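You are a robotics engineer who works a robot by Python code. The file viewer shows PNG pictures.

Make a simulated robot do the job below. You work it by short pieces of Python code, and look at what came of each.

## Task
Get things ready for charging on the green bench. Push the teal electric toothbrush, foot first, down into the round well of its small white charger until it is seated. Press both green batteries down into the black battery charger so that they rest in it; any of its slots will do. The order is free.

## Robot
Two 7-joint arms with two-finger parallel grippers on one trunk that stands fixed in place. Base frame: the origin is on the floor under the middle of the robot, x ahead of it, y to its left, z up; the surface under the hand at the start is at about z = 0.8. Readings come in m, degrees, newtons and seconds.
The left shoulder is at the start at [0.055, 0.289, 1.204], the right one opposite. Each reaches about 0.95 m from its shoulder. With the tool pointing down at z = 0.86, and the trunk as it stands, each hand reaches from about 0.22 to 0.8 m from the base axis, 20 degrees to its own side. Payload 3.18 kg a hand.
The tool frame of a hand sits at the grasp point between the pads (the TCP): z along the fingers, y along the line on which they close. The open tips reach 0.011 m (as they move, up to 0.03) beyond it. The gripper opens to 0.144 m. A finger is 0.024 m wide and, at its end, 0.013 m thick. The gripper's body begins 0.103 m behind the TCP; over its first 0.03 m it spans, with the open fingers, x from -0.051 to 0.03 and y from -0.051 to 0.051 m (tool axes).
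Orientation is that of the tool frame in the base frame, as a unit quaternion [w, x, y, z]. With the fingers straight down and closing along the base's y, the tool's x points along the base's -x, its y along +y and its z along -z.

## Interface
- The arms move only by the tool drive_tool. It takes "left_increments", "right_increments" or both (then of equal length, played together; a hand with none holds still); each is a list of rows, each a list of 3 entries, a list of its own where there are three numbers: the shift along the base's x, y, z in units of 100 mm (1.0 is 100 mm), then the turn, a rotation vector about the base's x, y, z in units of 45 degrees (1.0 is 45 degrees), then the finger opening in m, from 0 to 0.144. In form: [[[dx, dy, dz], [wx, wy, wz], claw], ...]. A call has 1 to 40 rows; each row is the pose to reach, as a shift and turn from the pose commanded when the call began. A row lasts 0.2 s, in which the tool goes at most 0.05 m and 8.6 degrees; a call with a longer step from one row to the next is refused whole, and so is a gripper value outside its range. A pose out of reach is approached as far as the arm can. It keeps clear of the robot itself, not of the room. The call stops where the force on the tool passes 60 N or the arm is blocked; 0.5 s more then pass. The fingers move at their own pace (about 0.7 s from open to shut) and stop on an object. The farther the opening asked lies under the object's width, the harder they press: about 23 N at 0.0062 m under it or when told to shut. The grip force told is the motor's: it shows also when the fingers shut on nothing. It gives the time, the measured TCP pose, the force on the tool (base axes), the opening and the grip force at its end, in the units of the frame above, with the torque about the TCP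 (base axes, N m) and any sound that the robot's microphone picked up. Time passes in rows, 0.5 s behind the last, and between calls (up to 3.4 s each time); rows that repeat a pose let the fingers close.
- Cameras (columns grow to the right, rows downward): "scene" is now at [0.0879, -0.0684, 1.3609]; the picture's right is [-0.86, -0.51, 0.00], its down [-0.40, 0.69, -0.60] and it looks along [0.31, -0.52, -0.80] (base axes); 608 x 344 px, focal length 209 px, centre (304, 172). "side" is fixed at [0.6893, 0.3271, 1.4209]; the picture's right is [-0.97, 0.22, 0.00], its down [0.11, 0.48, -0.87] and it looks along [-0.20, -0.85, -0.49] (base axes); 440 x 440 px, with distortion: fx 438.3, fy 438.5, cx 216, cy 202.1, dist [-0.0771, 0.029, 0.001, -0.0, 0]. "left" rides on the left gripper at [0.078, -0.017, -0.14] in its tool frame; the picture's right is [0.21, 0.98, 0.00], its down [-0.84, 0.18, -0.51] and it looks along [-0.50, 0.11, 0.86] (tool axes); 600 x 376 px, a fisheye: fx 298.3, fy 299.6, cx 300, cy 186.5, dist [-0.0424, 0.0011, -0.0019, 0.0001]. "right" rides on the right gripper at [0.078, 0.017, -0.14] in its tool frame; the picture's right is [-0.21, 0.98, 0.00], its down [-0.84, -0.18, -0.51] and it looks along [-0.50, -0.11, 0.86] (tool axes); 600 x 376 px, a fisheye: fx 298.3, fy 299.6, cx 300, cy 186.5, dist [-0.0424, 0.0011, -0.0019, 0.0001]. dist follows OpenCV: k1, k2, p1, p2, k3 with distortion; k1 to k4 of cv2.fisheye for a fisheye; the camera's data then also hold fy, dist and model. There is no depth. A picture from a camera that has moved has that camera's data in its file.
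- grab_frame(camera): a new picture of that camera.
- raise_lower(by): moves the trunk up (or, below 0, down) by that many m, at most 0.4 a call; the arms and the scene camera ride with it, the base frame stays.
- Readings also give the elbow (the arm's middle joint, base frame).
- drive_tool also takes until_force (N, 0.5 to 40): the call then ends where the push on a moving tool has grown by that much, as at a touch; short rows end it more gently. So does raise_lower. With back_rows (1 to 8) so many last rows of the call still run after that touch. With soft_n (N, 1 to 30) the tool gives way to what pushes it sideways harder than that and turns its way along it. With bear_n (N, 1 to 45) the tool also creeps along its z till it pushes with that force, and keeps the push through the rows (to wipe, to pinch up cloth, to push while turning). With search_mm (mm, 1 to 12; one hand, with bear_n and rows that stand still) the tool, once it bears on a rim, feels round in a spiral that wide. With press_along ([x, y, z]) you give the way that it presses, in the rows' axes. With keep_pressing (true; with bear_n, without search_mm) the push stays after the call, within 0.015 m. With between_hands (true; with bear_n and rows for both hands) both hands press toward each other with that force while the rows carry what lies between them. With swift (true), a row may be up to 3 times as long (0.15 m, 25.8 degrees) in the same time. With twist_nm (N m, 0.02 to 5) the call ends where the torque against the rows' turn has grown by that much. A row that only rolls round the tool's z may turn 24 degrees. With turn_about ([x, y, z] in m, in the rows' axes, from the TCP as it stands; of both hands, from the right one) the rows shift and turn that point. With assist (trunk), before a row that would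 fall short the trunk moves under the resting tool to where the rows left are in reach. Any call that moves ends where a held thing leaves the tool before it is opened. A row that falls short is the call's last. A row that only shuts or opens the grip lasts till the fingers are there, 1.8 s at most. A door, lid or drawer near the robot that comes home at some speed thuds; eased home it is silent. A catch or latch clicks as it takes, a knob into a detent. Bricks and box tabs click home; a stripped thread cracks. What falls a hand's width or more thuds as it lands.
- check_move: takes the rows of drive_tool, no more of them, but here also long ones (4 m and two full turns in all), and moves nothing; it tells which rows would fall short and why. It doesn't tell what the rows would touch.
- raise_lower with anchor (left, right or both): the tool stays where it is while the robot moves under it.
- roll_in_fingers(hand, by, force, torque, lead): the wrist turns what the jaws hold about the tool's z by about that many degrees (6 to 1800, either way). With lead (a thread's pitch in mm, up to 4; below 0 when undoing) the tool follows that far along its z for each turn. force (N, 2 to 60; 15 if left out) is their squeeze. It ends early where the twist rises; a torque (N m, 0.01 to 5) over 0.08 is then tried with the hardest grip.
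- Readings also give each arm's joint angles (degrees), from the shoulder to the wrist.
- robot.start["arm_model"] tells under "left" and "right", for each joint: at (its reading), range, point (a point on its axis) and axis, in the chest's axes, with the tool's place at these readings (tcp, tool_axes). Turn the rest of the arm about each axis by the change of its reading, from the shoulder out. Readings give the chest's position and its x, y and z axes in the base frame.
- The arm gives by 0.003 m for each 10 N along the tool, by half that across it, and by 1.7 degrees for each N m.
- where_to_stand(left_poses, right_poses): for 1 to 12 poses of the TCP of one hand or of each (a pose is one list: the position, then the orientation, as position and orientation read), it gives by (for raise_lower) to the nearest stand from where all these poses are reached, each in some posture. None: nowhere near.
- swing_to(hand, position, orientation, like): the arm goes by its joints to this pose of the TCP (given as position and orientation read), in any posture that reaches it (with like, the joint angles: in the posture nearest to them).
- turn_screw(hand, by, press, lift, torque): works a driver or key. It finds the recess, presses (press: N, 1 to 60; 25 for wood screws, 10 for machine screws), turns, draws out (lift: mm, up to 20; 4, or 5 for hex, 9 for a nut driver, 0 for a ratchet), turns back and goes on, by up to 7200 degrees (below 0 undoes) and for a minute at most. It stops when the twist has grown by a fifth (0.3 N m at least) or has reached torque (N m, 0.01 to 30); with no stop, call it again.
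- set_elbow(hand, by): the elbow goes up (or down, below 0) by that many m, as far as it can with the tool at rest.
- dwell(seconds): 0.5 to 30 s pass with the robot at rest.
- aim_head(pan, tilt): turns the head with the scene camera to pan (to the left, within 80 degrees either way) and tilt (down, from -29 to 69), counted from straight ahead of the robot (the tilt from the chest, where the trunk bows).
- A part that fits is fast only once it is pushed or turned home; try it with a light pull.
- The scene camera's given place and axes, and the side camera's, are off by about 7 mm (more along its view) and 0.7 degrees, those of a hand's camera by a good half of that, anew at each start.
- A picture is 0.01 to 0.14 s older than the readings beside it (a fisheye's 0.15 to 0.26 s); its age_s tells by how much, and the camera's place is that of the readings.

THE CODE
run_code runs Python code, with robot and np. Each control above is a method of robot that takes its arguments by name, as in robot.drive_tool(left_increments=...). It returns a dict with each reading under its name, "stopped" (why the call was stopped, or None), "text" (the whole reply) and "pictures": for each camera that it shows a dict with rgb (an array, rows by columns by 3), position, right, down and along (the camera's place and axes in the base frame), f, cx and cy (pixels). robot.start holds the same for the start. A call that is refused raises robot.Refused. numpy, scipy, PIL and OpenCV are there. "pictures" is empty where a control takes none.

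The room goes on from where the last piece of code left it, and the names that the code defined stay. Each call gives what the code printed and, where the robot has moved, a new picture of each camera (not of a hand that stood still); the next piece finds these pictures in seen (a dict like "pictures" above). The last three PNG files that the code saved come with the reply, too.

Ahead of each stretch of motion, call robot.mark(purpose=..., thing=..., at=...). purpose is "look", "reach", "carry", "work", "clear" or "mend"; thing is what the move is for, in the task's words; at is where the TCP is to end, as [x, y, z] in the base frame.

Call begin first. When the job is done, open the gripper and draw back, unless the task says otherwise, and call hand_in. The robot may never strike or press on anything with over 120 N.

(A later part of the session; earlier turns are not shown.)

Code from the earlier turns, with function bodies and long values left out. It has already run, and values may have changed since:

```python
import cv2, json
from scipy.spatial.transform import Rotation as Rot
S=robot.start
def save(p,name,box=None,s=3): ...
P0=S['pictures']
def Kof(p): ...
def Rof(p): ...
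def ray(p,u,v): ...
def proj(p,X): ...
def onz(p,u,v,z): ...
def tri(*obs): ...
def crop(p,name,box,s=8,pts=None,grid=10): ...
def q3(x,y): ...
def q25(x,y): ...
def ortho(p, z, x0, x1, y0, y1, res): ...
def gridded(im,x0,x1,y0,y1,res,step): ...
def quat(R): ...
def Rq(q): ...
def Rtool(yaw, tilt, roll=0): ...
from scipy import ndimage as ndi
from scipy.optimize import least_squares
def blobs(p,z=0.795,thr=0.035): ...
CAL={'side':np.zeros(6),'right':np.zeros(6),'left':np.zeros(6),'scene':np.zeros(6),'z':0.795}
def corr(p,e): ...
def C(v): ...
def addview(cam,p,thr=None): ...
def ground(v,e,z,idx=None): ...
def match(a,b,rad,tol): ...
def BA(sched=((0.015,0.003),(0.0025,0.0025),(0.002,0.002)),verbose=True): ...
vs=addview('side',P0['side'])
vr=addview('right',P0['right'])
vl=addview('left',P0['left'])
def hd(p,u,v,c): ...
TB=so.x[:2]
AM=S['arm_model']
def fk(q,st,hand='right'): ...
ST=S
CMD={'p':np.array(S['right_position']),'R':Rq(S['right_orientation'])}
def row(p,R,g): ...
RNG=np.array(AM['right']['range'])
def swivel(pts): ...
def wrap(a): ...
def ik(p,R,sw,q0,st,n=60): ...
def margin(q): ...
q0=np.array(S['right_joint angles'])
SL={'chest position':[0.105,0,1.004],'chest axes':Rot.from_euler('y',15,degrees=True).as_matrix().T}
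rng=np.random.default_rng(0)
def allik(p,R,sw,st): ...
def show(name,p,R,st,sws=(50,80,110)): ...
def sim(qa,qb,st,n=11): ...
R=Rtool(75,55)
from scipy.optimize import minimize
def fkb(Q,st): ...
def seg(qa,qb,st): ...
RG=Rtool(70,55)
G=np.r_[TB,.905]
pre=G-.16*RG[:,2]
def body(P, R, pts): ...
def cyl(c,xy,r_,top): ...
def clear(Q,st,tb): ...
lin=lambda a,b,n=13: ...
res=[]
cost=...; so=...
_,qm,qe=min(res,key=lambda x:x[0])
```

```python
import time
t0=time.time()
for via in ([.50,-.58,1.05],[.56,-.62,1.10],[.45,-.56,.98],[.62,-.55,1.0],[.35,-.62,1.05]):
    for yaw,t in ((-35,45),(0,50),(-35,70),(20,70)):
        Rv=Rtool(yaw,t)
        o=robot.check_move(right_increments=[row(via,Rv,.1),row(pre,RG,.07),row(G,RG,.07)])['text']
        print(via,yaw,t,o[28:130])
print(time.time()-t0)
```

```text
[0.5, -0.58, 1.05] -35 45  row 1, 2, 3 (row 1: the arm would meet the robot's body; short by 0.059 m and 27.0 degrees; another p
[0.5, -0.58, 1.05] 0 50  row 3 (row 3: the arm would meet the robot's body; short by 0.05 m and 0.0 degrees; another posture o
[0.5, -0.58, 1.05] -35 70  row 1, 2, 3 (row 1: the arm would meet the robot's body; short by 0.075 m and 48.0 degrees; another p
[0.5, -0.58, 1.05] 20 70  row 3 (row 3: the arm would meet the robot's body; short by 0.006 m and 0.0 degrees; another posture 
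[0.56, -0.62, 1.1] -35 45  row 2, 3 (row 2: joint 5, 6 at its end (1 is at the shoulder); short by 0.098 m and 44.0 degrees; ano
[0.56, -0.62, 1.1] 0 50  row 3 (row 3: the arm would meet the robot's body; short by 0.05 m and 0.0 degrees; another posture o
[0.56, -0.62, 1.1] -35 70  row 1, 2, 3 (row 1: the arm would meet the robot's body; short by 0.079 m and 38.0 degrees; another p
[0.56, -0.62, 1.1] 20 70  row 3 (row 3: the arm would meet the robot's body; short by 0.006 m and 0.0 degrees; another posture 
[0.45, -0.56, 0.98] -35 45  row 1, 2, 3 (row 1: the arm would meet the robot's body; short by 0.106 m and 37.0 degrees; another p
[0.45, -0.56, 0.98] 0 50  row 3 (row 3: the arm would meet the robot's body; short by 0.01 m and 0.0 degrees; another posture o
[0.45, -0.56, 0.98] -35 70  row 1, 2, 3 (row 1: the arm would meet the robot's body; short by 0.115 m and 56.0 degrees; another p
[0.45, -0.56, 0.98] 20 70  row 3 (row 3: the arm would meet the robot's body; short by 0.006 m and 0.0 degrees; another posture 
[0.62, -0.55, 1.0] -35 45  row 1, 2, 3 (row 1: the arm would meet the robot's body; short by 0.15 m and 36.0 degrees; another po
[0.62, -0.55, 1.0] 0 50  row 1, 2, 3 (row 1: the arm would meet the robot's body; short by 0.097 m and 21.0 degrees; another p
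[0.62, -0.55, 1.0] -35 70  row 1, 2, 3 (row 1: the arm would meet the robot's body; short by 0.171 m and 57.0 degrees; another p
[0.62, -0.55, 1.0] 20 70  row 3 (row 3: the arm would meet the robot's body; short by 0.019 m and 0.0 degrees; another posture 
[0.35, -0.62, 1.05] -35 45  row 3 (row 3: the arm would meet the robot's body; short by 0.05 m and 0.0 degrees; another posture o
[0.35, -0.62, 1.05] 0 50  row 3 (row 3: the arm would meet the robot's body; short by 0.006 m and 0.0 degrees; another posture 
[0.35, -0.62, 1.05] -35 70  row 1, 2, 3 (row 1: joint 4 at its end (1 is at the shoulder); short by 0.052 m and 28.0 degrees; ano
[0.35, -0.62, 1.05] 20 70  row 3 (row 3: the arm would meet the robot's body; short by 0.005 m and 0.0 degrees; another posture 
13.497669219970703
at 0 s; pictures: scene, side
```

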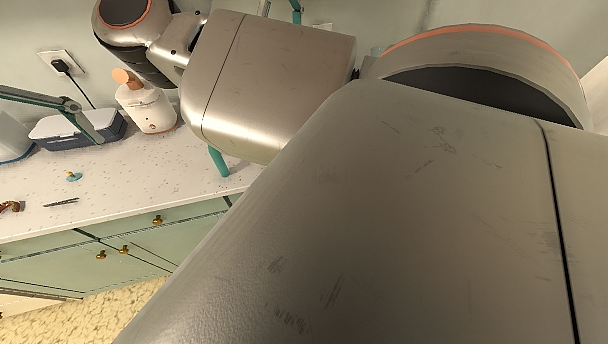

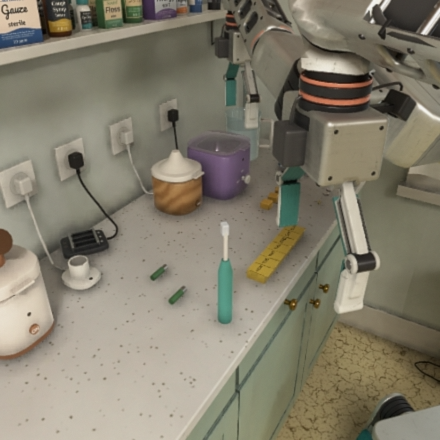

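```python
for sw in (-90,-110,-130,-150,-170,170,20,35):
    for nm,p in (('pre',pre),('G',G)):
        q,e,pts=ik(p,RG,sw,[140,0,120,100,0,100,30] if abs(sw)>60 else qe,S,100);print(nm,sw,np.round(q),round(margin(q)),np.round(pts[3],2),round(e,3))
def jac(q,st):
    P,Rr,pts,ax=fk(q,st);return P,Rr,pts,np.r_[np.cross(ax,P-pts).T,ax.T]
def follow(q,poses,st,n=30,pr=10):
    q=np.array(q,float)
    for p,R in poses:
        Pa,Ra=fk(q,st)[:2];w=Rot.from_matrix(R@Ra.T).as_rotvec()
        for k in range(1,n+1):
            pk=Pa+(np.array(p)-Pa)*k/n;Rk=Rot.from_rotvec(w*k/n).as_matrix()@Ra
            for it in range(4):
                P,Rr,pts,J=jac(q,st);e=np.r_[pk-P,Rot.from_matrix(Rk@Rr.T).as_rotvec()]
                q+=np.degrees(J.T@np.linalg.solve(J@J.T+1e-4*np.eye(6),e))
            if k%pr==0: print('  ',np.round(q),round(swivel(pts)),np.round(pts[3],2))
    return q
follow(q0,[([.5,-.58,1.05],Rtool(20,70)),(pre,RG),(G,RG)],S)
print()
follow(q0,[(pre,RG),(G,RG)],S)
```

```text
pre -90 [  89.   -7.   96.  104.   18. -175.  -72.] -11 [ 0.42 -0.28  1.19] 0.12
G -90 [  82.  -25.  104.  106.   20. -162.  -78.] -2 [ 0.39 -0.16  1.13] 0.039
pre -110 [ 102.   -4.  110.  104.   -7. -166.  -89.] -2 [ 0.42 -0.29  1.26] 0.019
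G -110 [ 94. -21. 118. 106.  53. 152. -40.] 2 [ 0.41 -0.19  1.2 ] 0.0
pre -130 [115.   2. 123. 104.  35. 136. -37.] 24 [ 0.4  -0.33  1.33] 0.0
G -130 [107. -11. 135. 106.  62. 122. -25.] 12 [ 0.41 -0.24  1.28] 0.0
pre -150 [127.  12. 135. 104.  39. 110. -19.] 12 [ 0.36 -0.38  1.39] 0.0
G -150 [116.   1. 148. 106.  62.  99. -16.] -1 [ 0.4  -0.31  1.33] 0.0
pre -170 [137.  23. 145. 104.  36.  90.  -3.] 2 [ 0.3  -0.45  1.42] 0.0
G -170 [123.  15. 160. 106.  59.  78.  -6.] -13 [ 0.37 -0.39  1.36] 0.0
pre 170 [146.  36. 153. 104.  26.  73.  13.] -6 [ 0.24 -0.52  1.42] 0.0
G 170 [127.  29. 172. 106.  51.  58.   5.] -25 [ 0.33 -0.47  1.36] 0.0
pre 20 [  18.   34.   28.  104. -150.  148.   68.] 14 [ 0.17 -0.51  0.93] 0.0
G 20 [  15.   23.   13.  106. -146.  122.   83.] 18 [ 0.16 -0.44  0.89] 0.0
pre 35 [  12.   44.   22.  104. -125.  125.   83.] 39 [ 0.13 -0.55  0.96] 0.0
G 35 [  13.   35.    4.  106. -128.  104.   94.] 36 [ 0.15 -0.5   0.92] 0.0
   [ 97. -11.  73. 114.  36. 152.  12.] -84 [ 0.42 -0.25  1.25]
   [102.  -3.  90. 119.  52. 155.  -6.] -98 [ 0.41 -0.3   1.27]
   [110.  12. 113. 113.  59. 155. -27.] -121 [ 0.39 -0.39  1.31]
   [114.  11. 116. 110.  48. 148. -34.] -127 [ 0.39 -0.39  1.33]
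   [115.   8. 119. 107.  40. 142. -37.] -128 [ 0.39 -0.36  1.33]
   [114.   2. 122. 104.  34. 138. -38.] -128 [ 0.4  -0.33  1.33]
   [109.  -5. 124. 106.  41. 138. -38.] -125 [ 0.41 -0.29  1.3 ]
   [104. -11. 125. 107.  49. 139. -36.] -121 [ 0.41 -0.24  1.27]
   [ 99. -17. 125. 106.  58. 139. -33.] -118 [ 0.41 -0.2   1.23]

   [103. -16.  81. 112.  28. 147.   4.] -92 [ 0.41 -0.22  1.28]
   [110. -10. 101. 113.  34. 143. -19.] -110 [ 0.4  -0.25  1.32]
   [113.   1. 122. 104.  34. 139. -39.] -128 [ 0.4  -0.32  1.32]
   [109.  -5. 123. 106.  41. 140. -39.] -124 [ 0.41 -0.28  1.3 ]
   [104. -11. 124. 107.  49. 140. -37.] -120 [ 0.41 -0.24  1.26]
   [ 98. -18. 124. 106.  58. 141. -34.] -117 [ 0.41 -0.2   1.23]
at 0 s; pictures: none, as the robot has not moved
```

```python
for L in ([0,0,0],[0,1,0],[0,2.5,0]):
    lr=[L,[0,0,0],.144]
    print(L,robot.check_move(left_increments=[lr]*3,right_increments=[row(CMD['p'],CMD['R'],.14),row(pre,RG,.07),row(G,RG,.07)])['text'][:260])
def show2(name,p,R,st):
    for sw in (-90,-110,-130,-150):
        q,e,pts=ik(np.array(p),R,sw,[130,0,120,80,40,100,30],st,100);print(name,sw,np.round(q),round(margin(q)),np.round(pts[3],2),round(e,3))
show2('well',[.804,-.48,.92],Rtool(25,55),SL)
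show2('bat2',[.605,-.373,.81],Rtool(42,22),SL)
show2('bat2hi',[.605,-.373,.89],Rtool(42,22),SL)
show2('bat1',[.635,-.457,.81],Rtool(42,22),SL)
show2('chg',[.8,-.6,.83],Rtool(12,22),SL)
```

```text
[0, 0, 0] right hand would fall short: row 2, 3 (row 2: the arm would meet the robot's body; short by 0.157 m and 71.0 degrees; another posture of the arm reaches the last pose; with assist the robot looks for a place from which the rows are in reach)
[0, 1, 0] right hand would fall short: row 2, 3 (row 2: the arm would meet the robot's body; short by 0.157 m and 71.0 degrees; another posture of the arm reaches the last pose; with assist the robot looks for a place from which the rows are in reach)
[0, 2.5, 0] right hand would fall short: row 2, 3 (row 2: the arm would meet the robot's body; short by 0.157 m and 71.0 degrees; another posture of the arm reaches the last pose; with assist the robot looks for a place from which the rows are in reach)
well -90 [110. -10.  87.  82.  98. 123.  47.] 13 [ 0.49 -0.26  1.03] 0.0
well -110 [123.  -9. 104.  82.  91. 108.  46.] 14 [ 0.47 -0.26  1.1 ] 0.0
well -130 [134.  -4. 121.  82.  84.  92.  47.] 19 [ 0.45 -0.29  1.16] 0.0
well -150 [144.   4. 137.  82.  77.  75.  49.] 10 [ 0.42 -0.34  1.21] 0.0
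bat2 -90 [109. -34.  88. 113.  57. 131.  14.] -11 [ 0.44 -0.11  1.02] 0.0
bat2 -110 [128. -31. 110. 113.  61. 105.  25.] -8 [ 0.43 -0.12  1.12] 0.0
bat2 -130 [144. -23. 129. 113.  60.  83.  35.] 0 [ 0.4  -0.17  1.2 ] 0.0
bat2 -150 [155. -12. 145. 113.  55.  62.  47.] 2 [ 0.37 -0.23  1.26] 0.0
bat2hi -90 [117. -33.  84. 110.  43. 140.  10.] -10 [ 0.44 -0.12  1.07] 0.0
bat2hi -110 [135. -32. 106. 110.  49. 112.  27.] -9 [ 0.41 -0.12  1.15] 0.0
bat2hi -130 [151. -25. 126. 110.  48.  90.  40.] -2 [ 0.37 -0.16  1.23] 0.0
bat2hi -150 [163. -14. 142. 110.  42.  70.  54.] 5 [ 0.33 -0.22  1.29] 0.0
bat1 -90 [109. -20.  88. 100.  57. 132.  13.] 3 [ 0.48 -0.19  1.02] 0.0
bat1 -110 [124. -18. 106. 100.  58. 108.  24.] 5 [ 0.46 -0.2   1.11] 0.0
bat1 -130 [138. -12. 123. 100.  55.  87.  34.] 11 [ 0.44 -0.24  1.18] 0.0
bat1 -150 [149.  -2. 138. 100.  47.  68.  46.] 9 [ 0.4  -0.3   1.24] 0.0
chg -90 [110.   9.  87.  43.  76. 103.  84.] 32 [ 0.48 -0.37  1.03] 0.0
chg -110 [117.   9. 105.  43.  62.  93.  87.] 32 [ 0.47 -0.38  1.07] 0.0
chg -130 [124.  12. 122.  43.  46.  83.  92.] 25 [ 0.46 -0.39  1.1 ] 0.0
chg -150 [129.  17. 140.  43.  29.  75.  99.] 7 [ 0.45 -0.41  1.12] 0.0
at 0 s; pictures: scene, side
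```

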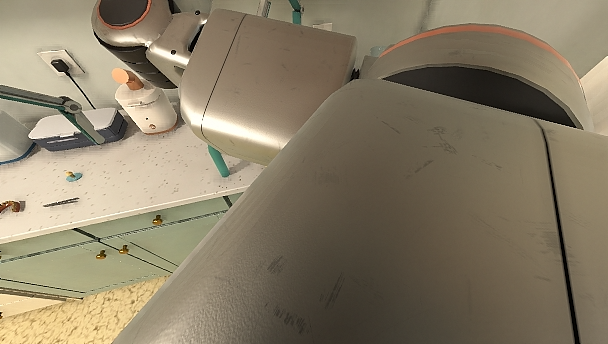

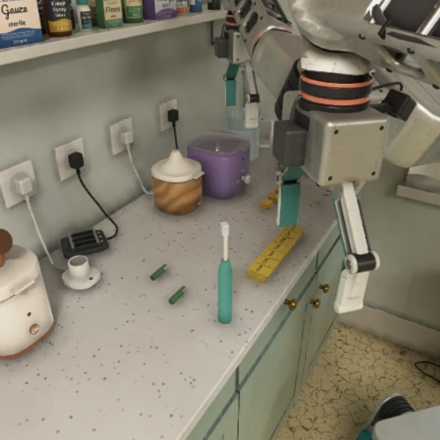

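```python
pre=G-.17*RG[:,2]
qe=[q for q,_ in allik(pre,RG,70,S) if q[5]>0][0];print(pre,qe)
def cost(qm):
    c=0
    for a,b in((q0,qm),(qm,qe)):
        ln,rot,dev,sink,w,zm=seg(a,b,S);c+=ln+.2*rot+100*max(0,dev-.12)**2+400*max(0,sink-.01)**2+2000*max(0,.055-clear(lin(a,b),S,TB)[1])**2+.004*np.linalg.norm(b-a)+200*max(0,w-1.06)**2
    return c+.01*max(0,16-margin(qm))**2+.01*max(0,0-qm[1])**2
so=minimize(lambda x:cost(x*50),((q0+qe)/2)/50,method='BFGS',options={'maxiter':60});qm=so.x*50
print(np.round(qm),np.round(seg(q0,qm,S),2),np.round(seg(qm,qe,S),2));sim(q0,qm,S,7);sim(qm,qe,S,7);print(clear(lin(q0,qm),S,TB),clear(lin(qm,qe),S,TB))
qq=follow(qe,[(G,RG),(G+[0,0,.08],RG),([.68,-.42,1.0],Rtool(40,55))],S,pr=15)
```

```text
[ 0.4787 -0.4204  1.0025] [ -3.1891  70.3968  12.9234 103.5947 -85.3928  88.7539  91.0774]
[ 35.  10.  16.  83. -36. 148.  50.] [0.27 2.44 0.11 0.01 1.05 1.13] [0.36 2.6  0.1  0.   1.06 1.  ]
  0.0 [ 0.432 -0.533  1.137] dev 0.00 wrist [ 0.43 -0.53  1.39] elbow [ 0.41 -0.23  1.25]
  0.2 [ 0.381 -0.567  1.13 ] dev 0.06 wrist [ 0.46 -0.53  1.37] elbow [ 0.42 -0.25  1.19]
  0.3 [ 0.339 -0.586  1.142] dev 0.10 wrist [ 0.49 -0.53  1.33] elbow [ 0.41 -0.27  1.13]
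  0.5 [ 0.316 -0.588  1.167] dev 0.11 wrist [ 0.53 -0.52  1.29] elbow [ 0.39 -0.3   1.07]
  0.7 [ 0.316 -0.572  1.193] dev 0.09 wrist [ 0.55 -0.5   1.22] elbow [ 0.36 -0.32  1.01]
  0.8 [ 0.336 -0.54   1.204] dev 0.06 wrist [ 0.57 -0.48  1.14] elbow [ 0.32 -0.34  0.96]
  1.0 [ 0.368 -0.493  1.19 ] dev 0.00 wrist [ 0.57 -0.46  1.05] elbow [ 0.28 -0.36  0.92]
  0.0 [ 0.368 -0.493  1.19 ] dev 0.00 wrist [ 0.57 -0.46  1.05] elbow [ 0.28 -0.36  0.92]
  0.2 [ 0.365 -0.455  1.219] dev 0.05 wrist [ 0.53 -0.52  1.04] elbow [ 0.24 -0.42  0.91]
  0.3 [ 0.384 -0.411  1.214] dev 0.09 wrist [ 0.49 -0.57  1.05] elbow [ 0.19 -0.48  0.92]
  0.5 [ 0.414 -0.379  1.178] dev 0.10 wrist [ 0.46 -0.6   1.07] elbow [ 0.15 -0.53  0.95]
  0.7 [ 0.442 -0.37   1.12 ] dev 0.09 wrist [ 0.43 -0.62  1.1 ] elbow [ 0.12 -0.57  0.98]
  0.8 [ 0.464 -0.385  1.057] dev 0.05 wrist [ 0.42 -0.62  1.12] elbow [ 0.09 -0.61  1.03]
  1.0 [ 0.479 -0.42   1.003] dev 0.00 wrist [ 0.41 -0.61  1.15] elbow [ 0.08 -0.63  1.09]
({'brush': 0.05018, 'bench': 0.06473, 'wall': 0.24574, 'shelf': 0.09588, 'purple': 0.1977, 'diff': 0.19598, 'lefthand': 0.05623}, np.float64(0.050181215235068785)) ({'brush': 0.07445, 'bench': 0.05293, 'wall': 0.24083, 'shelf': 0.14371, 'purple': 0.12042, 'diff': 0.09987, 'lefthand': 0.23568}, np.float64(0.0529307229194204))
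   [  8.  64.  -3. 107. -92.  81.  99.] 67 [ 0.11 -0.62  1.05]
   [  15.   55.  -14.  106. -101.   76.  105.] 61 [ 0.14 -0.58  1.  ]
   [  18.   57.  -13.  109. -101.   79.  108.] 61 [ 0.14 -0.59  1.02]
   [  22.   58.  -13.  111. -100.   81.  112.] 60 [ 0.15 -0.6   1.03]
   [  27.   57.  -12.  101. -106.   78.  119.] 57 [ 0.17 -0.59  1.03]
   [  35.   54.  -15.   90. -115.   75.  127.] 53 [ 0.2  -0.58  1.04]
at 0 s; pictures: none, as the robot has not moved
```

```python
for qm in ([50,18,28,98,-34,132,56],[48,14,24,95,-36,138,54],[46,28,39,103,-34,119,58],[48,10,22,98,-36,142,50]):
    qm=np.array(qm,float);P,R,pts,_=fk(qm,S)
    print(qm,np.round(seg(q0,qm,S),2),np.round(seg(qm,qe,S),2),P,pts[5],pts[3]);print('   ',clear(lin(q0,qm),S,TB)[0],'\n   ',clear(lin(qm,qe),S,TB)[0])
```

```text
[ 50.  18.  28.  98. -34. 132.  56.] [0.4  2.35 0.13 0.   1.04 1.13] [0.52 2.52 0.13 0.   1.05 1.  ] [ 0.243  -0.4997  1.3225] [ 0.4793 -0.561   1.2641] [ 0.3305 -0.4154  0.9985]
    {'brush': 0.05959, 'bench': 0.12845, 'wall': 0.25592, 'shelf': 0.10248, 'purple': 0.19651, 'diff': 0.19598, 'lefthand': 0.05623} 
    {'brush': 0.09997, 'bench': 0.10001, 'wall': 0.2514, 'shelf': 0.09905, 'purple': 0.16035, 'diff': 0.1595, 'lefthand': 0.23939}
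[ 48.  14.  24.  95. -36. 138.  54.] [0.36 2.32 0.12 0.   1.04 1.13] [0.47 2.57 0.12 0.   1.05 1.  ] [ 0.2791 -0.4913  1.2966] [ 0.5189 -0.5229  1.2296] [ 0.33   -0.3894  0.9839]
    {'brush': 0.05442, 'bench': 0.11388, 'wall': 0.25483, 'shelf': 0.10268, 'purple': 0.19862, 'diff': 0.19598, 'lefthand': 0.05623} 
    {'brush': 0.09186, 'bench': 0.087, 'wall': 0.24709, 'shelf': 0.10134, 'purple': 0.15419, 'diff': 0.1595, 'lefthand': 0.2326}
[ 46.  28.  39. 103. -34. 119.  58.] [0.51 2.55 0.16 0.01 1.02 1.12] [0.58 2.31 0.14 0.   1.03 1.  ] [ 0.186  -0.5041  1.3594] [ 0.3801 -0.6418  1.2797] [ 0.2925 -0.4773  0.9985]
    {'brush': 0.06785, 'bench': 0.12847, 'wall': 0.26886, 'shelf': 0.11542, 'purple': 0.18777, 'diff': 0.19598, 'lefthand': 0.05623} 
    {'brush': 0.11058, 'bench': 0.11613, 'wall': 0.26428, 'shelf': 0.112, 'purple': 0.16287, 'diff': 0.1595, 'lefthand': 0.24953}
[ 48.  10.  22.  98. -36. 142.  50.] [0.34 2.2  0.11 0.   1.01 1.13] [0.47 2.69 0.12 0.   1.04 1.  ] [ 0.2755 -0.4782  1.278 ] [ 0.5222 -0.4852  1.2328] [ 0.3348 -0.3637  0.9798]
    {'brush': 0.05049, 'bench': 0.11048, 'wall': 0.27827, 'shelf': 0.12483, 'purple': 0.20034, 'diff': 0.19598, 'lefthand': 0.05623} 
    {'brush': 0.08338, 'bench': 0.0788, 'wall': 0.25929, 'shelf': 0.12028, 'purple': 0.15598, 'diff': 0.1595, 'lefthand': 0.21331}
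at 0 s; pictures: none, as the robot has not moved
```

```python
def rep(o):
    global ST
    ST=o
    print('stopped:',o['stopped'],'t',o['t'])
    for k in o:
        if k in('text','pictures','stopped','t') or k.startswith('left') or k.startswith('head') or k.startswith('chest') or k.startswith('trunk'): continue
        print('  ',k,o[k])
    return o
def sync():
    CMD['p']=np.array(ST['right_position']);CMD['R']=Rq(ST['right_orientation'])
qm=np.array([50,18,28,98,-34,132,56.]);P,R,_,_=fk(qm,S)
robot.mark(purpose='reach',thing='teal electric toothbrush',at=[float(x) for x in G])
o=rep(robot.swing_to(hand='right',position=P.tolist(),orientation=[float(x) for x in quat(R)],like=qm.tolist()))
qa=np.array(o['right_joint angles']);sg=seg(qa,qe,o);cl=clear(lin(qa,qe),o,TB);print(np.round(sg,2),cl)
if o['stopped'] is None and sg[2]<.18 and cl[1]>.045:
    o=rep(robot.swing_to(hand='right',position=pre.tolist(),orientation=[float(x) for x in quat(RG)],like=qe.tolist()))
sync()
```

```text
Traceback (most recent call last):
  File "code18", line 14, in <module>
    o=rep(robot.swing_to(hand='right',position=P.tolist(),orientation=[float(x) for x in quat(R)],like=qm.tolist()))
          ~~~~~~~~~~~~~~^^^^^^^^^^^^^^^^^^^^^^^^^^^^^^^^^^^^^^^^^^^^^^^^^^^^^^^^^^^^^^^^^^^^^^^^^^^^^^^^^^^^^^^^^^^
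Refused: it found no way there; nothing moved
at 0 s; pictures: scene, side
```

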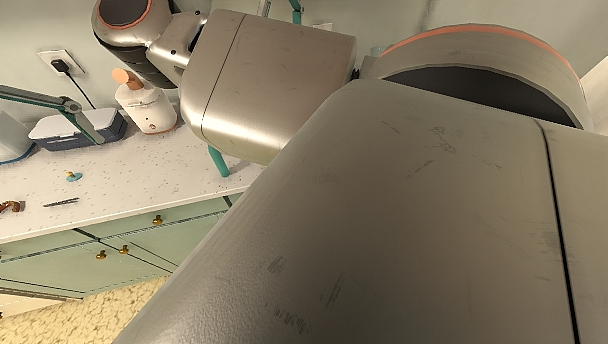

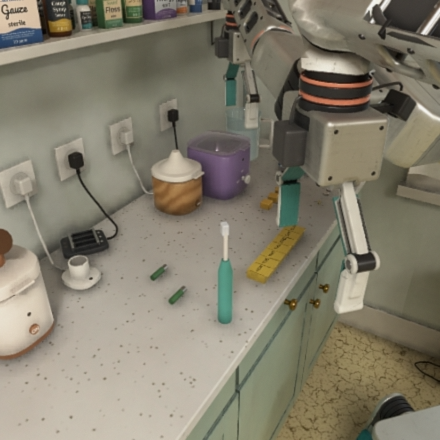

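```python
def chk(rows): return robot.check_move(right_increments=rows)['text']
for d,w in [([0,0,0],[0,0,2]),([0,0,0],[0,0,-2]),([0,0,0],[0,0,3.9]),([0,0,0],[0,0,-3.9]),([1,0,0],[0,0,0]),([-1,0,0],[0,0,0]),([0,1,0],[0,0,0]),([0,-1,0],[0,0,0]),([0,0,1],[0,0,0]),([0,0,-1],[0,0,0]),([0,0,0],[1,0,0]),([0,0,0],[-1,0,0]),([0,0,0],[0,1,0]),([0,0,0],[0,-1,0])]:
    print(d,w,chk([[d,w,.144]])[:190])
Q=np.r_[lin(q0,qm,16)[1:],lin(qm,qe,16)[1:]];Pq,Rr,_=fkb(Q,S)
print(chk([row(a,b,.144) for a,b in zip(Pq,Rr)]))
print(robot.where_to_stand(right_poses=[P.tolist()+quat(R)])['text'])
```

```text
[0, 0, 0] [0, 0, 2] every row is in reach
[0, 0, 0] [0, 0, -2] every row is in reach
[0, 0, 0] [0, 0, 3.9] every row is in reach
[0, 0, 0] [0, 0, -3.9] right hand would fall short: row 1 (row 1: joint 6, 7 at its end (1 is at the shoulder); short by 0.001 m and 15.0 degrees; another posture of the arm reaches the last pose; with assist the 
[1, 0, 0] [0, 0, 0] every row is in reach
[-1, 0, 0] [0, 0, 0] every row is in reach
[0, 1, 0] [0, 0, 0] right hand would fall short: row 1 (row 1: the arm would meet the robot's body; short by 0.099 m and 0.0 degrees; another posture of the arm reaches the last pose; with assist the robot look
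[0, -1, 0] [0, 0, 0] every row is in reach
[0, 0, 1] [0, 0, 0] every row is in reach
[0, 0, -1] [0, 0, 0] every row is in reach
[0, 0, 0] [1, 0, 0] every row is in reach
[0, 0, 0] [-1, 0, 0] right hand would fall short: row 1 (row 1: the arm would meet the robot's body; short by 0.0 m and 34.0 degrees; another posture of the arm reaches the last pose; with assist the robot looks
[0, 0, 0] [0, 1, 0] every row is in reach
[0, 0, 0] [0, -1, 0] every row is in reach
right hand would fall short: row 20 (row 20: the arm would meet the robot's body; short by 0.025 m and 278.0 degrees; another posture of the arm reaches the last pose; with assist the robot looks for a place from which the rows are in reach)
by: 0.0
at 0 s; pictures: scene, side
```

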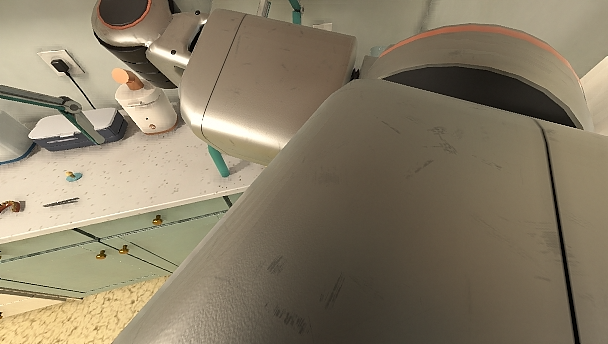

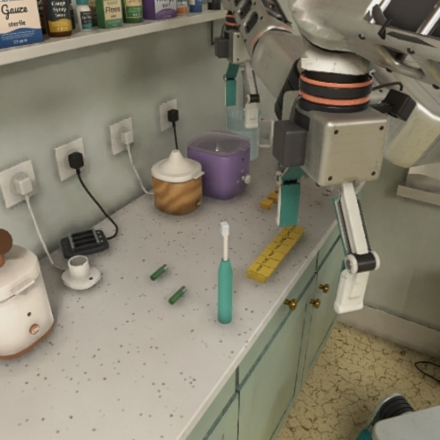

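```python
def rows_of(poses,base=None):
    base=base or CMD;out=[];prev=np.zeros(3)
    for p,R,g in poses:
        w=Rot.from_matrix(R@base['R'].T).as_rotvec();n=np.linalg.norm(w)
        if n>1e-6:
            w2=w*(1-2*np.pi/n)
            if np.linalg.norm(w2-prev)<np.linalg.norm(w-prev): w=w2
        prev=w
        out.append([((np.array(p)-base['p'])*10).tolist(),(w/np.radians(45)).tolist(),float(g)])
    return out
def folq(q,poses,st):
    q=np.array(q,float);out=[]
    for ps in poses:
        p,R=ps[:2]
        for it in range(7):
            P,Rr,pts,J=jac(q,st);e=np.r_[p-P,Rot.from_matrix(R@Rr.T).as_rotvec()]
            q+=np.degrees(J.T@np.linalg.solve(J@J.T+1e-4*np.eye(6),e))*(.5 if it<3 else 1)
        out.append(q.copy())
    return np.array(out)
def bez(c,n):
    from scipy.special import comb
    t=np.linspace(0,1,n)[:,None];k=len(c)-1
    return sum(comb(k,i)*t**i*(1-t)**(k-i)*np.array(c[i],float) for i in range(k+1))
def cost(x):
    Q=bez([q0,x[:7]*50,x[7:]*50,qe],21);P,R,pts=fkb(Q,S)
    ln=(np.diff(P,axis=0)**2).sum()*20;rot=(np.diff(R,axis=0)**2).sum()/2*20;jq=(np.radians(np.diff(Q,axis=0))**2).sum()*20
    mg=np.minimum(Q-RNG[:,0],RNG[:,1]-Q)[:,2:]
    dsh=np.linalg.norm(P-pts[:,1],axis=1).min()
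    return 2*ln+.05*rot+.05*jq+2000*max(0,.055-clear(Q,S,TB)[1])**2+.002*(np.maximum(0,14-mg)**2).sum()+100*max(0,.33-dsh)**2+.01*max(0,-5-x[1]*50)**2
so=minimize(cost,np.r_[(2*q0+qe)/3,(q0+2*qe)/3]/50,method='BFGS',options={'maxiter':80})
Qp=bez([q0,so.x[:7]*50,so.x[7:]*50,qe],35);Pq,Rr,pt=fkb(Qp,S)
poses=[(a,b,.1) for a,b in zip(Pq[1:],Rr[1:])]
Qf=folq(q0,poses,S);ptf=fkb(Qf,S)[2]
for i in range(0,34,3): print(np.round(Pq[i+1],2),np.round(Rr[i+1][:,2],2),np.round(pt[i+1,5],2),round(swivel(pt[i+1])),'|',np.round(Qf[i]),round(swivel(ptf[i])))
print(clear(Qf,S,TB))
print(chk(rows_of(poses+[(G,RG,.07),(G+[0,.04,0],RG,.07),(G+[0,.08,0],RG,.07)])))
```

```text
[ 0.42 -0.55  1.15] [-0.12 -0.09 -0.99] [ 0.45 -0.52  1.39] -70 | [ 93. -14.  61. 100.  14. 148.  30.] -71
[ 0.39 -0.57  1.17] [-0.49 -0.3  -0.82] [ 0.51 -0.49  1.37] -52 | [ 83. -12.  51.  94.   4. 144.  40.] -56
[ 0.36 -0.57  1.19] [-0.79 -0.38 -0.49] [ 0.56 -0.48  1.31] -38 | [ 73.  -9.  44.  89.  -7. 141.  49.] -45
[ 0.34 -0.57  1.21] [-0.95 -0.32 -0.07] [ 0.58 -0.49  1.22] -26 | [ 62.  -5.  41.  85. -19. 138.  56.] -37
[ 0.34 -0.55  1.22] [-0.94 -0.14  0.33] [ 0.57 -0.51  1.14] -15 | [ 51.  -1.  40.  83. -32. 137.  61.] -30
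[ 0.34 -0.52  1.22] [-0.77  0.13  0.62] [ 0.54 -0.55  1.07] -4 | [ 41.   5.  39.  83. -46. 137.  64.] -22
[ 0.36 -0.49  1.21] [-0.51  0.43  0.74] [ 0.49 -0.6   1.03] 8 | [ 32.  12.  38.  84. -60. 137.  66.] -11
[ 0.39 -0.46  1.19] [-0.23  0.71  0.67] [ 0.45 -0.64  1.02] 21 | [ 23.  20.  36.  86. -73. 136.  67.] 2
[ 0.42 -0.44  1.15] [0.01 0.91 0.42] [ 0.41 -0.66  1.04] 34 | [ 17.  29.  34.  89. -84. 132.  69.] 15
[ 0.44 -0.42  1.1 ] [0.16 0.98 0.07] [ 0.4  -0.67  1.08] 46 | [ 12.  37.  31.  93. -95. 128.  73.] 25
[ 0.46 -0.42  1.05] [ 0.24  0.93 -0.28] [ 0.4  -0.65  1.12] 58 | [  10.   44.   27.   98. -106.  123.   79.] 34
[ 0.48 -0.42  1.  ] [ 0.28  0.77 -0.57] [ 0.41 -0.61  1.15] 70 | [   9.   50.   21.  104. -117.  119.   86.] 41
({'brush': 0.03917, 'bench': 0.04801, 'wall': 0.21948, 'shelf': 0.08832, 'purple': 0.05728, 'diff': 0.05129, 'lefthand': 0.05763}, np.float64(0.03917191384171263))
right hand would fall short: row 8 (row 8: the arm would meet the robot's body; short by 0.009 m and 9.0 degrees; another posture of the arm reaches the last pose; with assist the robot looks for a place from which the rows are in reach)
at 0 s; pictures: scene, side
```

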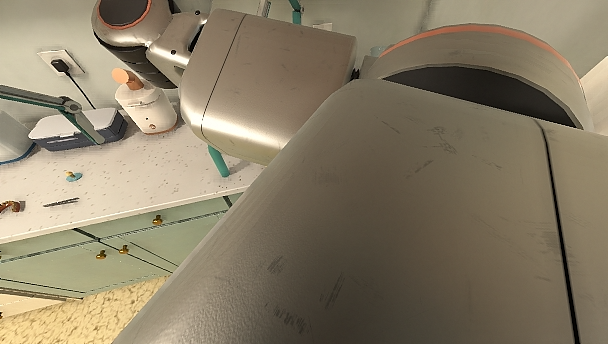

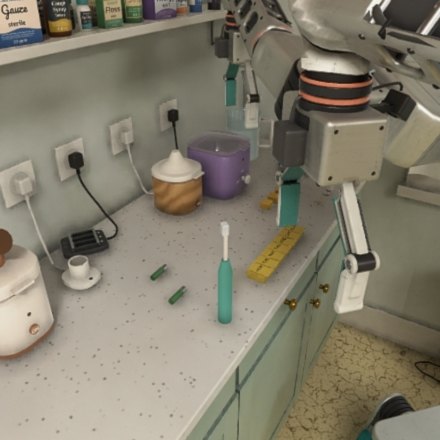

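```python
c1,c2=so.x[:7]*50,so.x[7:]*50
def resample(P,R,g,dp=.04,dr=8.0,ease=True):
    P=np.array(P);R=np.array(R);g=np.broadcast_to(g,len(P))
    da=np.degrees(np.linalg.norm(Rot.from_matrix(R[1:]@R[:-1].transpose(0,2,1)).as_rotvec(),axis=1))
    sdist=np.r_[0,np.cumsum(np.maximum(np.maximum(np.linalg.norm(np.diff(P,axis=0),axis=1)/dp,da/dr),1e-9))]
    n=max(int(np.ceil(sdist[-1]+(1.1 if ease else 0))),1)
    w=np.ones(n)
    if ease and n>=3: w[0]=.5;w[-1]=.4
    ss=np.cumsum(w)/w.sum()*sdist[-1];ss[-1]=sdist[-1]
    from scipy.spatial.transform import Slerp
    Rs=Slerp(sdist,Rot.from_matrix(R))(ss).as_matrix()
    return [(np.array([np.interp(x,sdist,P[:,k]) for k in range(3)]),Rs[i],float(np.interp(x,sdist,g))) for i,x in enumerate(ss)]
for a in (.25,.45,.65):
    Qp=bez([q0,c1*(1-a)+a*(2*q0+qe)/3,c2*(1-a)+a*(q0+2*qe)/3,qe],80);Pq,Rr,pt=fkb(Qp,S)
    poses=resample(Pq,Rr,np.interp(np.arange(80),[0,25,79],[.144,.075,.075]),dr=8.3)
    Qf=folq(q0,poses,S);print(a,len(poses),np.round(Qf[-1]),clear(Qf,S,TB)[0])
    print(chk(rows_of(poses[1::2]+[poses[-1],(G,RG,.07),(G+[0,.08,0],RG,.07)])),'|',chk(rows_of(poses[:20])))
```

```text
0.25 36 [   8.   52.   20.  104. -113.  115.   87.] {'brush': 0.04875, 'bench': 0.05546, 'wall': 0.21636, 'shelf': 0.07916, 'purple': 0.10077, 'diff': 0.09079, 'lefthand': 0.05809}
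every row is in reach | every row is in reach
0.45 35 [   7.   54.   19.  104. -109.  111.   88.] {'brush': 0.05052, 'bench': 0.06708, 'wall': 0.2219, 'shelf': 0.07773, 'purple': 0.12548, 'diff': 0.13445, 'lefthand': 0.05925}
every row is in reach | every row is in reach
0.65 35 [   5.   57.   18.  104. -105.  107.   89.] {'brush': 0.05558, 'bench': 0.0825, 'wall': 0.23433, 'shelf': 0.08375, 'purple': 0.14937, 'diff': 0.1595, 'lefthand': 0.06037}
every row is in reach | every row is in reach
at 0 s; pictures: scene, side
```

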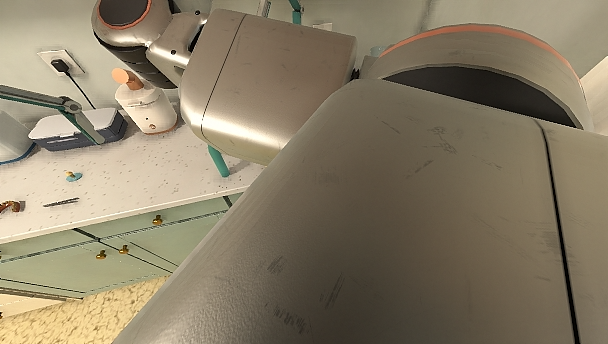

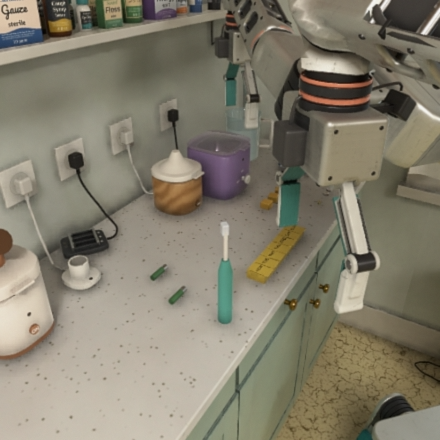

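```python
a=.58
Qp=bez([q0,c1*(1-a)+a*(2*q0+qe)/3,c2*(1-a)+a*(q0+2*qe)/3,qe],80);Pq,Rr,pt=fkb(Qp,S)
poses=resample(Pq,Rr,np.interp(np.arange(80),[0,25,79],[.144,.075,.075]),dr=8.0)
def drive(poses,**kw):
    o=robot.drive_tool(right_increments=rows_of(poses),**kw);rep(o)
    if o['stopped'] is None and not any(k in kw for k in('bear_n','soft_n')) and np.linalg.norm(np.array(o['right_position'])-poses[-1][0])<.012:
        CMD['p']=np.array(poses[-1][0],float);CMD['R']=poses[-1][1]
    else: sync()
    CMD['g']=poses[-1][2]
    print('  err mm',np.round((np.array(o['right_position'])-poses[-1][0])*1000,1),'deg',np.round(np.degrees(Rot.from_matrix(Rq(o['right_orientation'])@poses[-1][1].T).as_rotvec()),2))
    return o
t=chk(rows_of(poses));print(len(poses),t)
robot.mark(purpose='reach',thing='teal electric toothbrush',at=[float(x) for x in pre])
if t.startswith('every'): o=drive(poses)
```

```text
37 every row is in reach
stopped: None t 8.0
   right_position [0.4789, -0.4201, 1.0012]
   right_orientation [0.379, -0.509, 0.726, 0.265]
   right_ft_force [0.0, -0.1, 0.0]
   right_torque [-0.01, 0.02, 0.01]
   right_gripper_width 0.0752
   right_grasp_force 0.1
   right_joint angles [5.7, 55.9, 17.9, 103.3, -106.6, 108.4, 88.8]
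   right_elbow [0.1014, -0.5944, 1.0101]
   right joints allow a turn about the tool's z of [110.0, -260.0]
  err mm [ 0.2  0.3 -1.3] deg [ 0.07 -0.09  0.04]
at 8 s; pictures: scene, right, side
```

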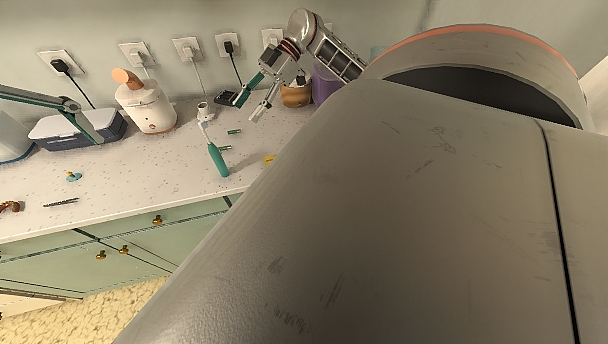

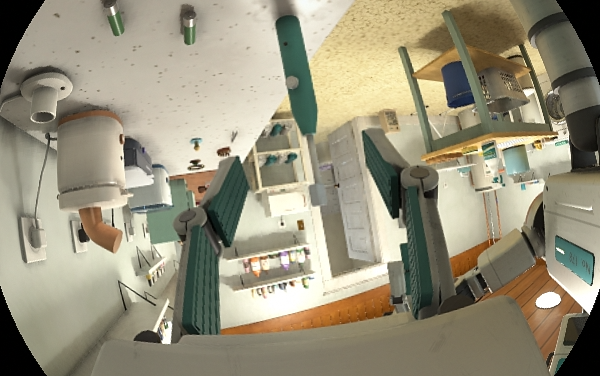

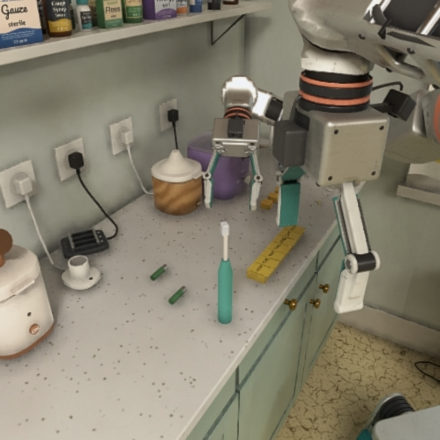

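```python
v1=addview('right',seen['right']);print(len(v1['b']))
BA()
s,r,l,r1=C(vs),C(vr),C(vl),C(v1);Z=CAL['z']
def prof(p,pts):
    uv=proj(p,pts).astype(np.float32)
    return cv2.remap(p['rgb'].astype(np.float32),uv[None,:,0],uv[None,:,1],cv2.INTER_CUBIC)[0]
def cyl_edges(p,c,ax,hs,r0=.0135,w=.004):
    out=[]
    for h in hs:
        X=c+ax*h;n=np.cross(ax,X-p['position']);n/=np.linalg.norm(n)
        for sg in (1,-1):
            t=np.linspace(r0-w,r0+w,81);pts=X+sg*t[:,None]*n;f=prof(p,pts)[:,0]
            lo,hi=f[:12].mean(),f[-12:].mean()
            if hi-lo<35: continue
            gr=np.gradient(ndi.gaussian_filter1d(f,6));i=gr.argmax()
            if 5<i<75: out.append((p,*proj(p,pts[i])[0]))
    return out
def fitcyl(obs,c,ax=np.array([0,0,1.])):
    rs=[ray(*o) for o in obs]
    def f(x):
        return [abs((np.r_[x[:2],c[2]]-o)@np.cross(d,ax))/np.linalg.norm(np.cross(d,ax))-x[2] for o,d in rs]
    so=least_squares(f,[c[0],c[1],.0135],loss='soft_l1',f_scale=.0003);return so.x,np.std(so.fun)
c=np.r_[TB,Z];up=np.array([0,0,1.]);hs=np.arange(.02,.11,.005)
E=[cyl_edges(p,c,up,hs,w=.005) for p in (s,r,r1)]
print([len(e) for e in E],fitcyl(sum(E,[]),c),fitcyl(E[1]+E[2],c))
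crop(r1,'a.png',(220,0,400,210),5,pts=[o[1:] for o in E[2]])
crop(r1,'b.png',(0,0,220,135),6)
```

```text
84
[(1, 0, 87, 0.24), (2, 0, 87, 0.16), (2, 1, 67, 0.26), (3, 0, 58, 0.29), (3, 1, 41, 0.33), (3, 2, 36, 0.29)]
side [ 1.2988 -0.5349  0.9541] [0.1838 0.3688 0.4573] sd [1.7 1.7 3.1]
right [-2.0383 -1.0307  1.7599] [-0.5403  0.1317  0.1912] sd [0.9 1.4 1.1]
left [ 3.1486  0.6564 -8.0827] [ 0.1615  0.2102 -0.172 ] sd [1.6 1.3 1.3]
z 0.7992264167012498 0.0015656860221332771
[36, 36, 36] (array([ 0.5249, -0.2889,  0.0139]), np.float64(0.0007060538601221259)) (array([ 0.5242, -0.29  ,  0.014 ]), np.float64(0.0007038152418184475))
at 8 s; pictures: a.png, b.png
```

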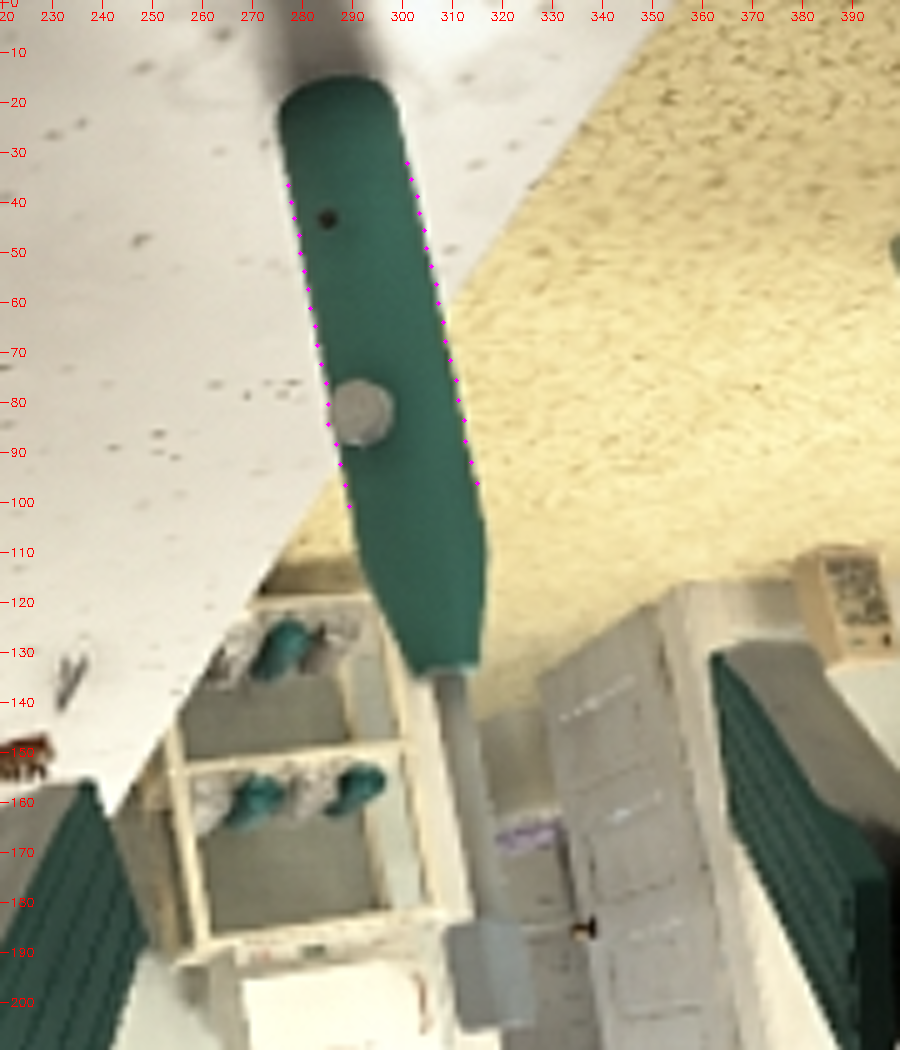

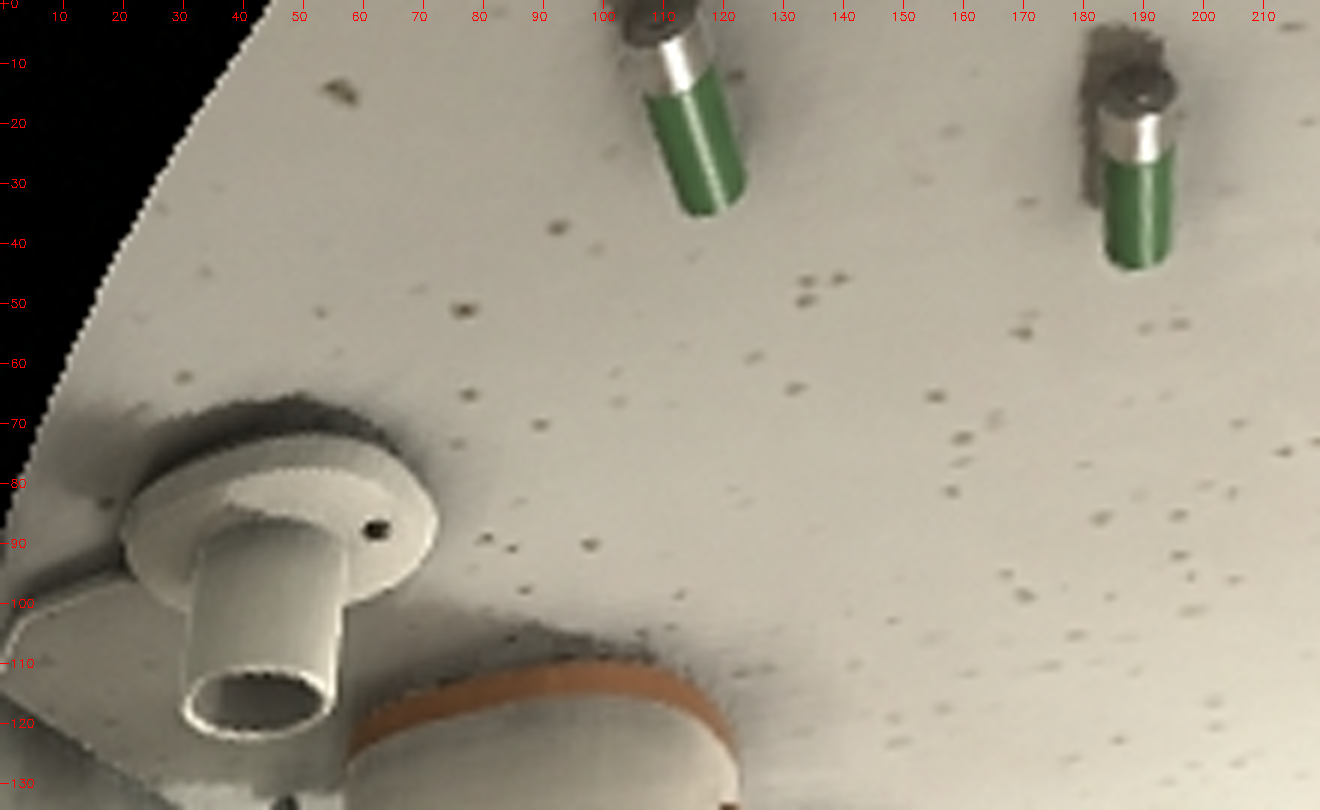

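```python
TB=np.array([.5246,-.2893]);G=np.r_[TB,.906]
def line(*wps,dp=.035,dr=7.5,smooth=True):
    # waypoints (p,R,g); a Bezier curve from the commanded pose
    Ps=[CMD['p']]+[np.array(w[0],float) for w in wps]
    Ws=[np.zeros(3)]+[Rot.from_matrix(w[1]@CMD['R'].T).as_rotvec() for w in wps];Gs=[CMD['g']]+[w[2] for w in wps]
    c=[np.r_[p,w,g] for p,w,g in zip(Ps,Ws,Gs)]
    X=bez(c,60) if smooth else np.concatenate([c[:1]]+[lin(a,b,20)[1:] for a,b in zip(c,c[1:])])
    return resample(X[:,:3],Rot.from_rotvec(X[:,3:6]).as_matrix()@CMD['R'],X[:,6],dp,dr)
robot.mark(purpose='reach',thing='teal electric toothbrush',at=G.tolist())
o=drive(line((G,RG,.056),dp=.028))
```

```text
stopped: None t 10.1
   right_position [0.5232, -0.2915, 0.9047]
   right_orientation [0.381, -0.507, 0.727, 0.264]
   right_ft_force [-0.6, 0.2, 0.3]
   right_torque [-0.03, -0.02, 0.02]
   right_gripper_width 0.0571
   right_grasp_force 0.0
   right_joint angles [11.8, 41.3, 0.0, 106.8, -119.0, 95.0, 98.6]
   right_elbow [0.1375, -0.5293, 0.9413]
   right joints allow a turn about the tool's z of [100.0, -270.0]
  err mm [-1.4 -2.2 -1.3] deg [ 0.15 -0.21 -0.29]
at 10 s; pictures: scene, right, side
```

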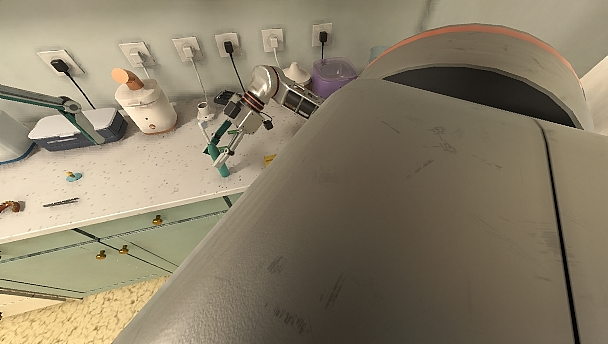

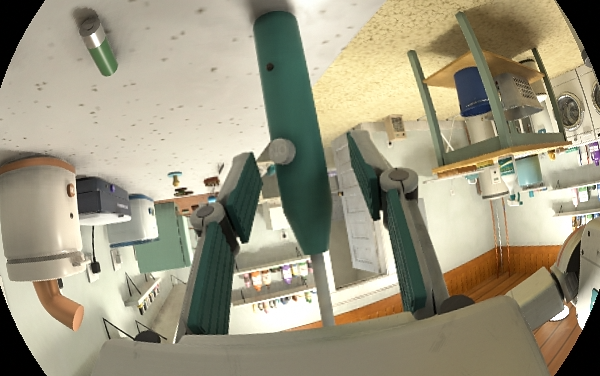

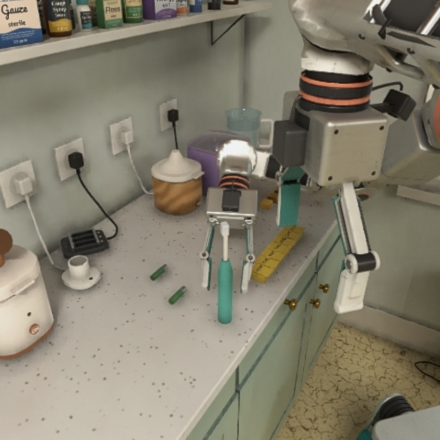

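```python
g_=robot.grab_frame(camera='right');print({k:v for k,v in g_.items() if k!='pictures'})
def orth(R): U,_,Vt=np.linalg.svd(R);return U@Vt
R0_=Rq(S['right_orientation']);RCT=R0_.T@orth(Rof(P0['right']));PCT=R0_.T@(P0['right']['position']-np.array(S['right_position']));print(RCT,PCT)
print(list(o['pictures']))
if 'right' in o['pictures']:
    R0_=Rq(o['right_orientation']);print(R0_.T@orth(Rof(o['pictures']['right'])),R0_.T@(o['pictures']['right']['position']-np.array(o['right_position'])))
def toolpose(p):
    R=orth(Rof(p))@RCT.T;return p['position']-R@PCT,R
print(toolpose(seen['right'])[0],toolpose(g_['pictures']['right'])[0])
v2=addview('right',seen['right']);BA()
s,r,l,r1,r2=C(vs),C(vr),C(vl),C(v1),C(v2);Z=CAL['z']
c=np.r_[TB,Z]
E=[cyl_edges(p,c,up,hs[:11],w=.004) for p in (s,r,r1,r2)]
print([len(e) for e in E],fitcyl(sum(E,[]),c),fitcyl(E[1]+E[3],c))
Pt,Rt=toolpose(v2['p'])
pts=proj(r2,[Pt+Rt@np.array([x,y,z]) for x in(-.012,.012) for y in(-.028,.028) for z in(0,.01,.02,.03)])
crop(r2,'a.png',(220,110,400,250),7,pts=pts)
```

```text
{'stopped': None, 'text': 'taken', 'taken': ''}
[[-0.2086 -0.8437 -0.4946]
 [ 0.978  -0.1784 -0.1083]
 [ 0.0032 -0.5063  0.8623]] [ 0.0779  0.0156 -0.14  ]
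[]
[ 0.5224 -0.2903  0.9067] [ 0.5224 -0.2903  0.9067]
[(1, 0, 87, 0.24), (2, 0, 86, 0.16), (2, 1, 66, 0.25), (3, 0, 61, 0.27), (3, 1, 41, 0.25), (3, 2, 42, 0.33), (4, 0, 46, 0.29), (4, 1, 20, 0.3), (4, 2, 22, 0.44), (4, 3, 42, 0.3)]
side [-0.2383 -0.6774 -4.526 ] [0.1783 0.4668 0.5027] sd [1.6 1.6 2. ]
right [-2.0828 -1.3252 -0.3671] [-0.506   0.0395  0.2862] sd [0.8 1.3 0.9]
left [ 5.4896  2.1036 -9.4938] [ 0.1507  0.1785 -0.089 ] sd [1.2 1.2 1.1]
z 0.798326612299163 0.0013690203329664774
[22, 22, 22, 22] (array([ 0.5251, -0.2884,  0.0142]), np.float64(0.0004372430702576918)) (array([ 0.5255, -0.288 ,  0.0143]), np.float64(0.0003709739031613151))
at 10 s; pictures: a.png
```

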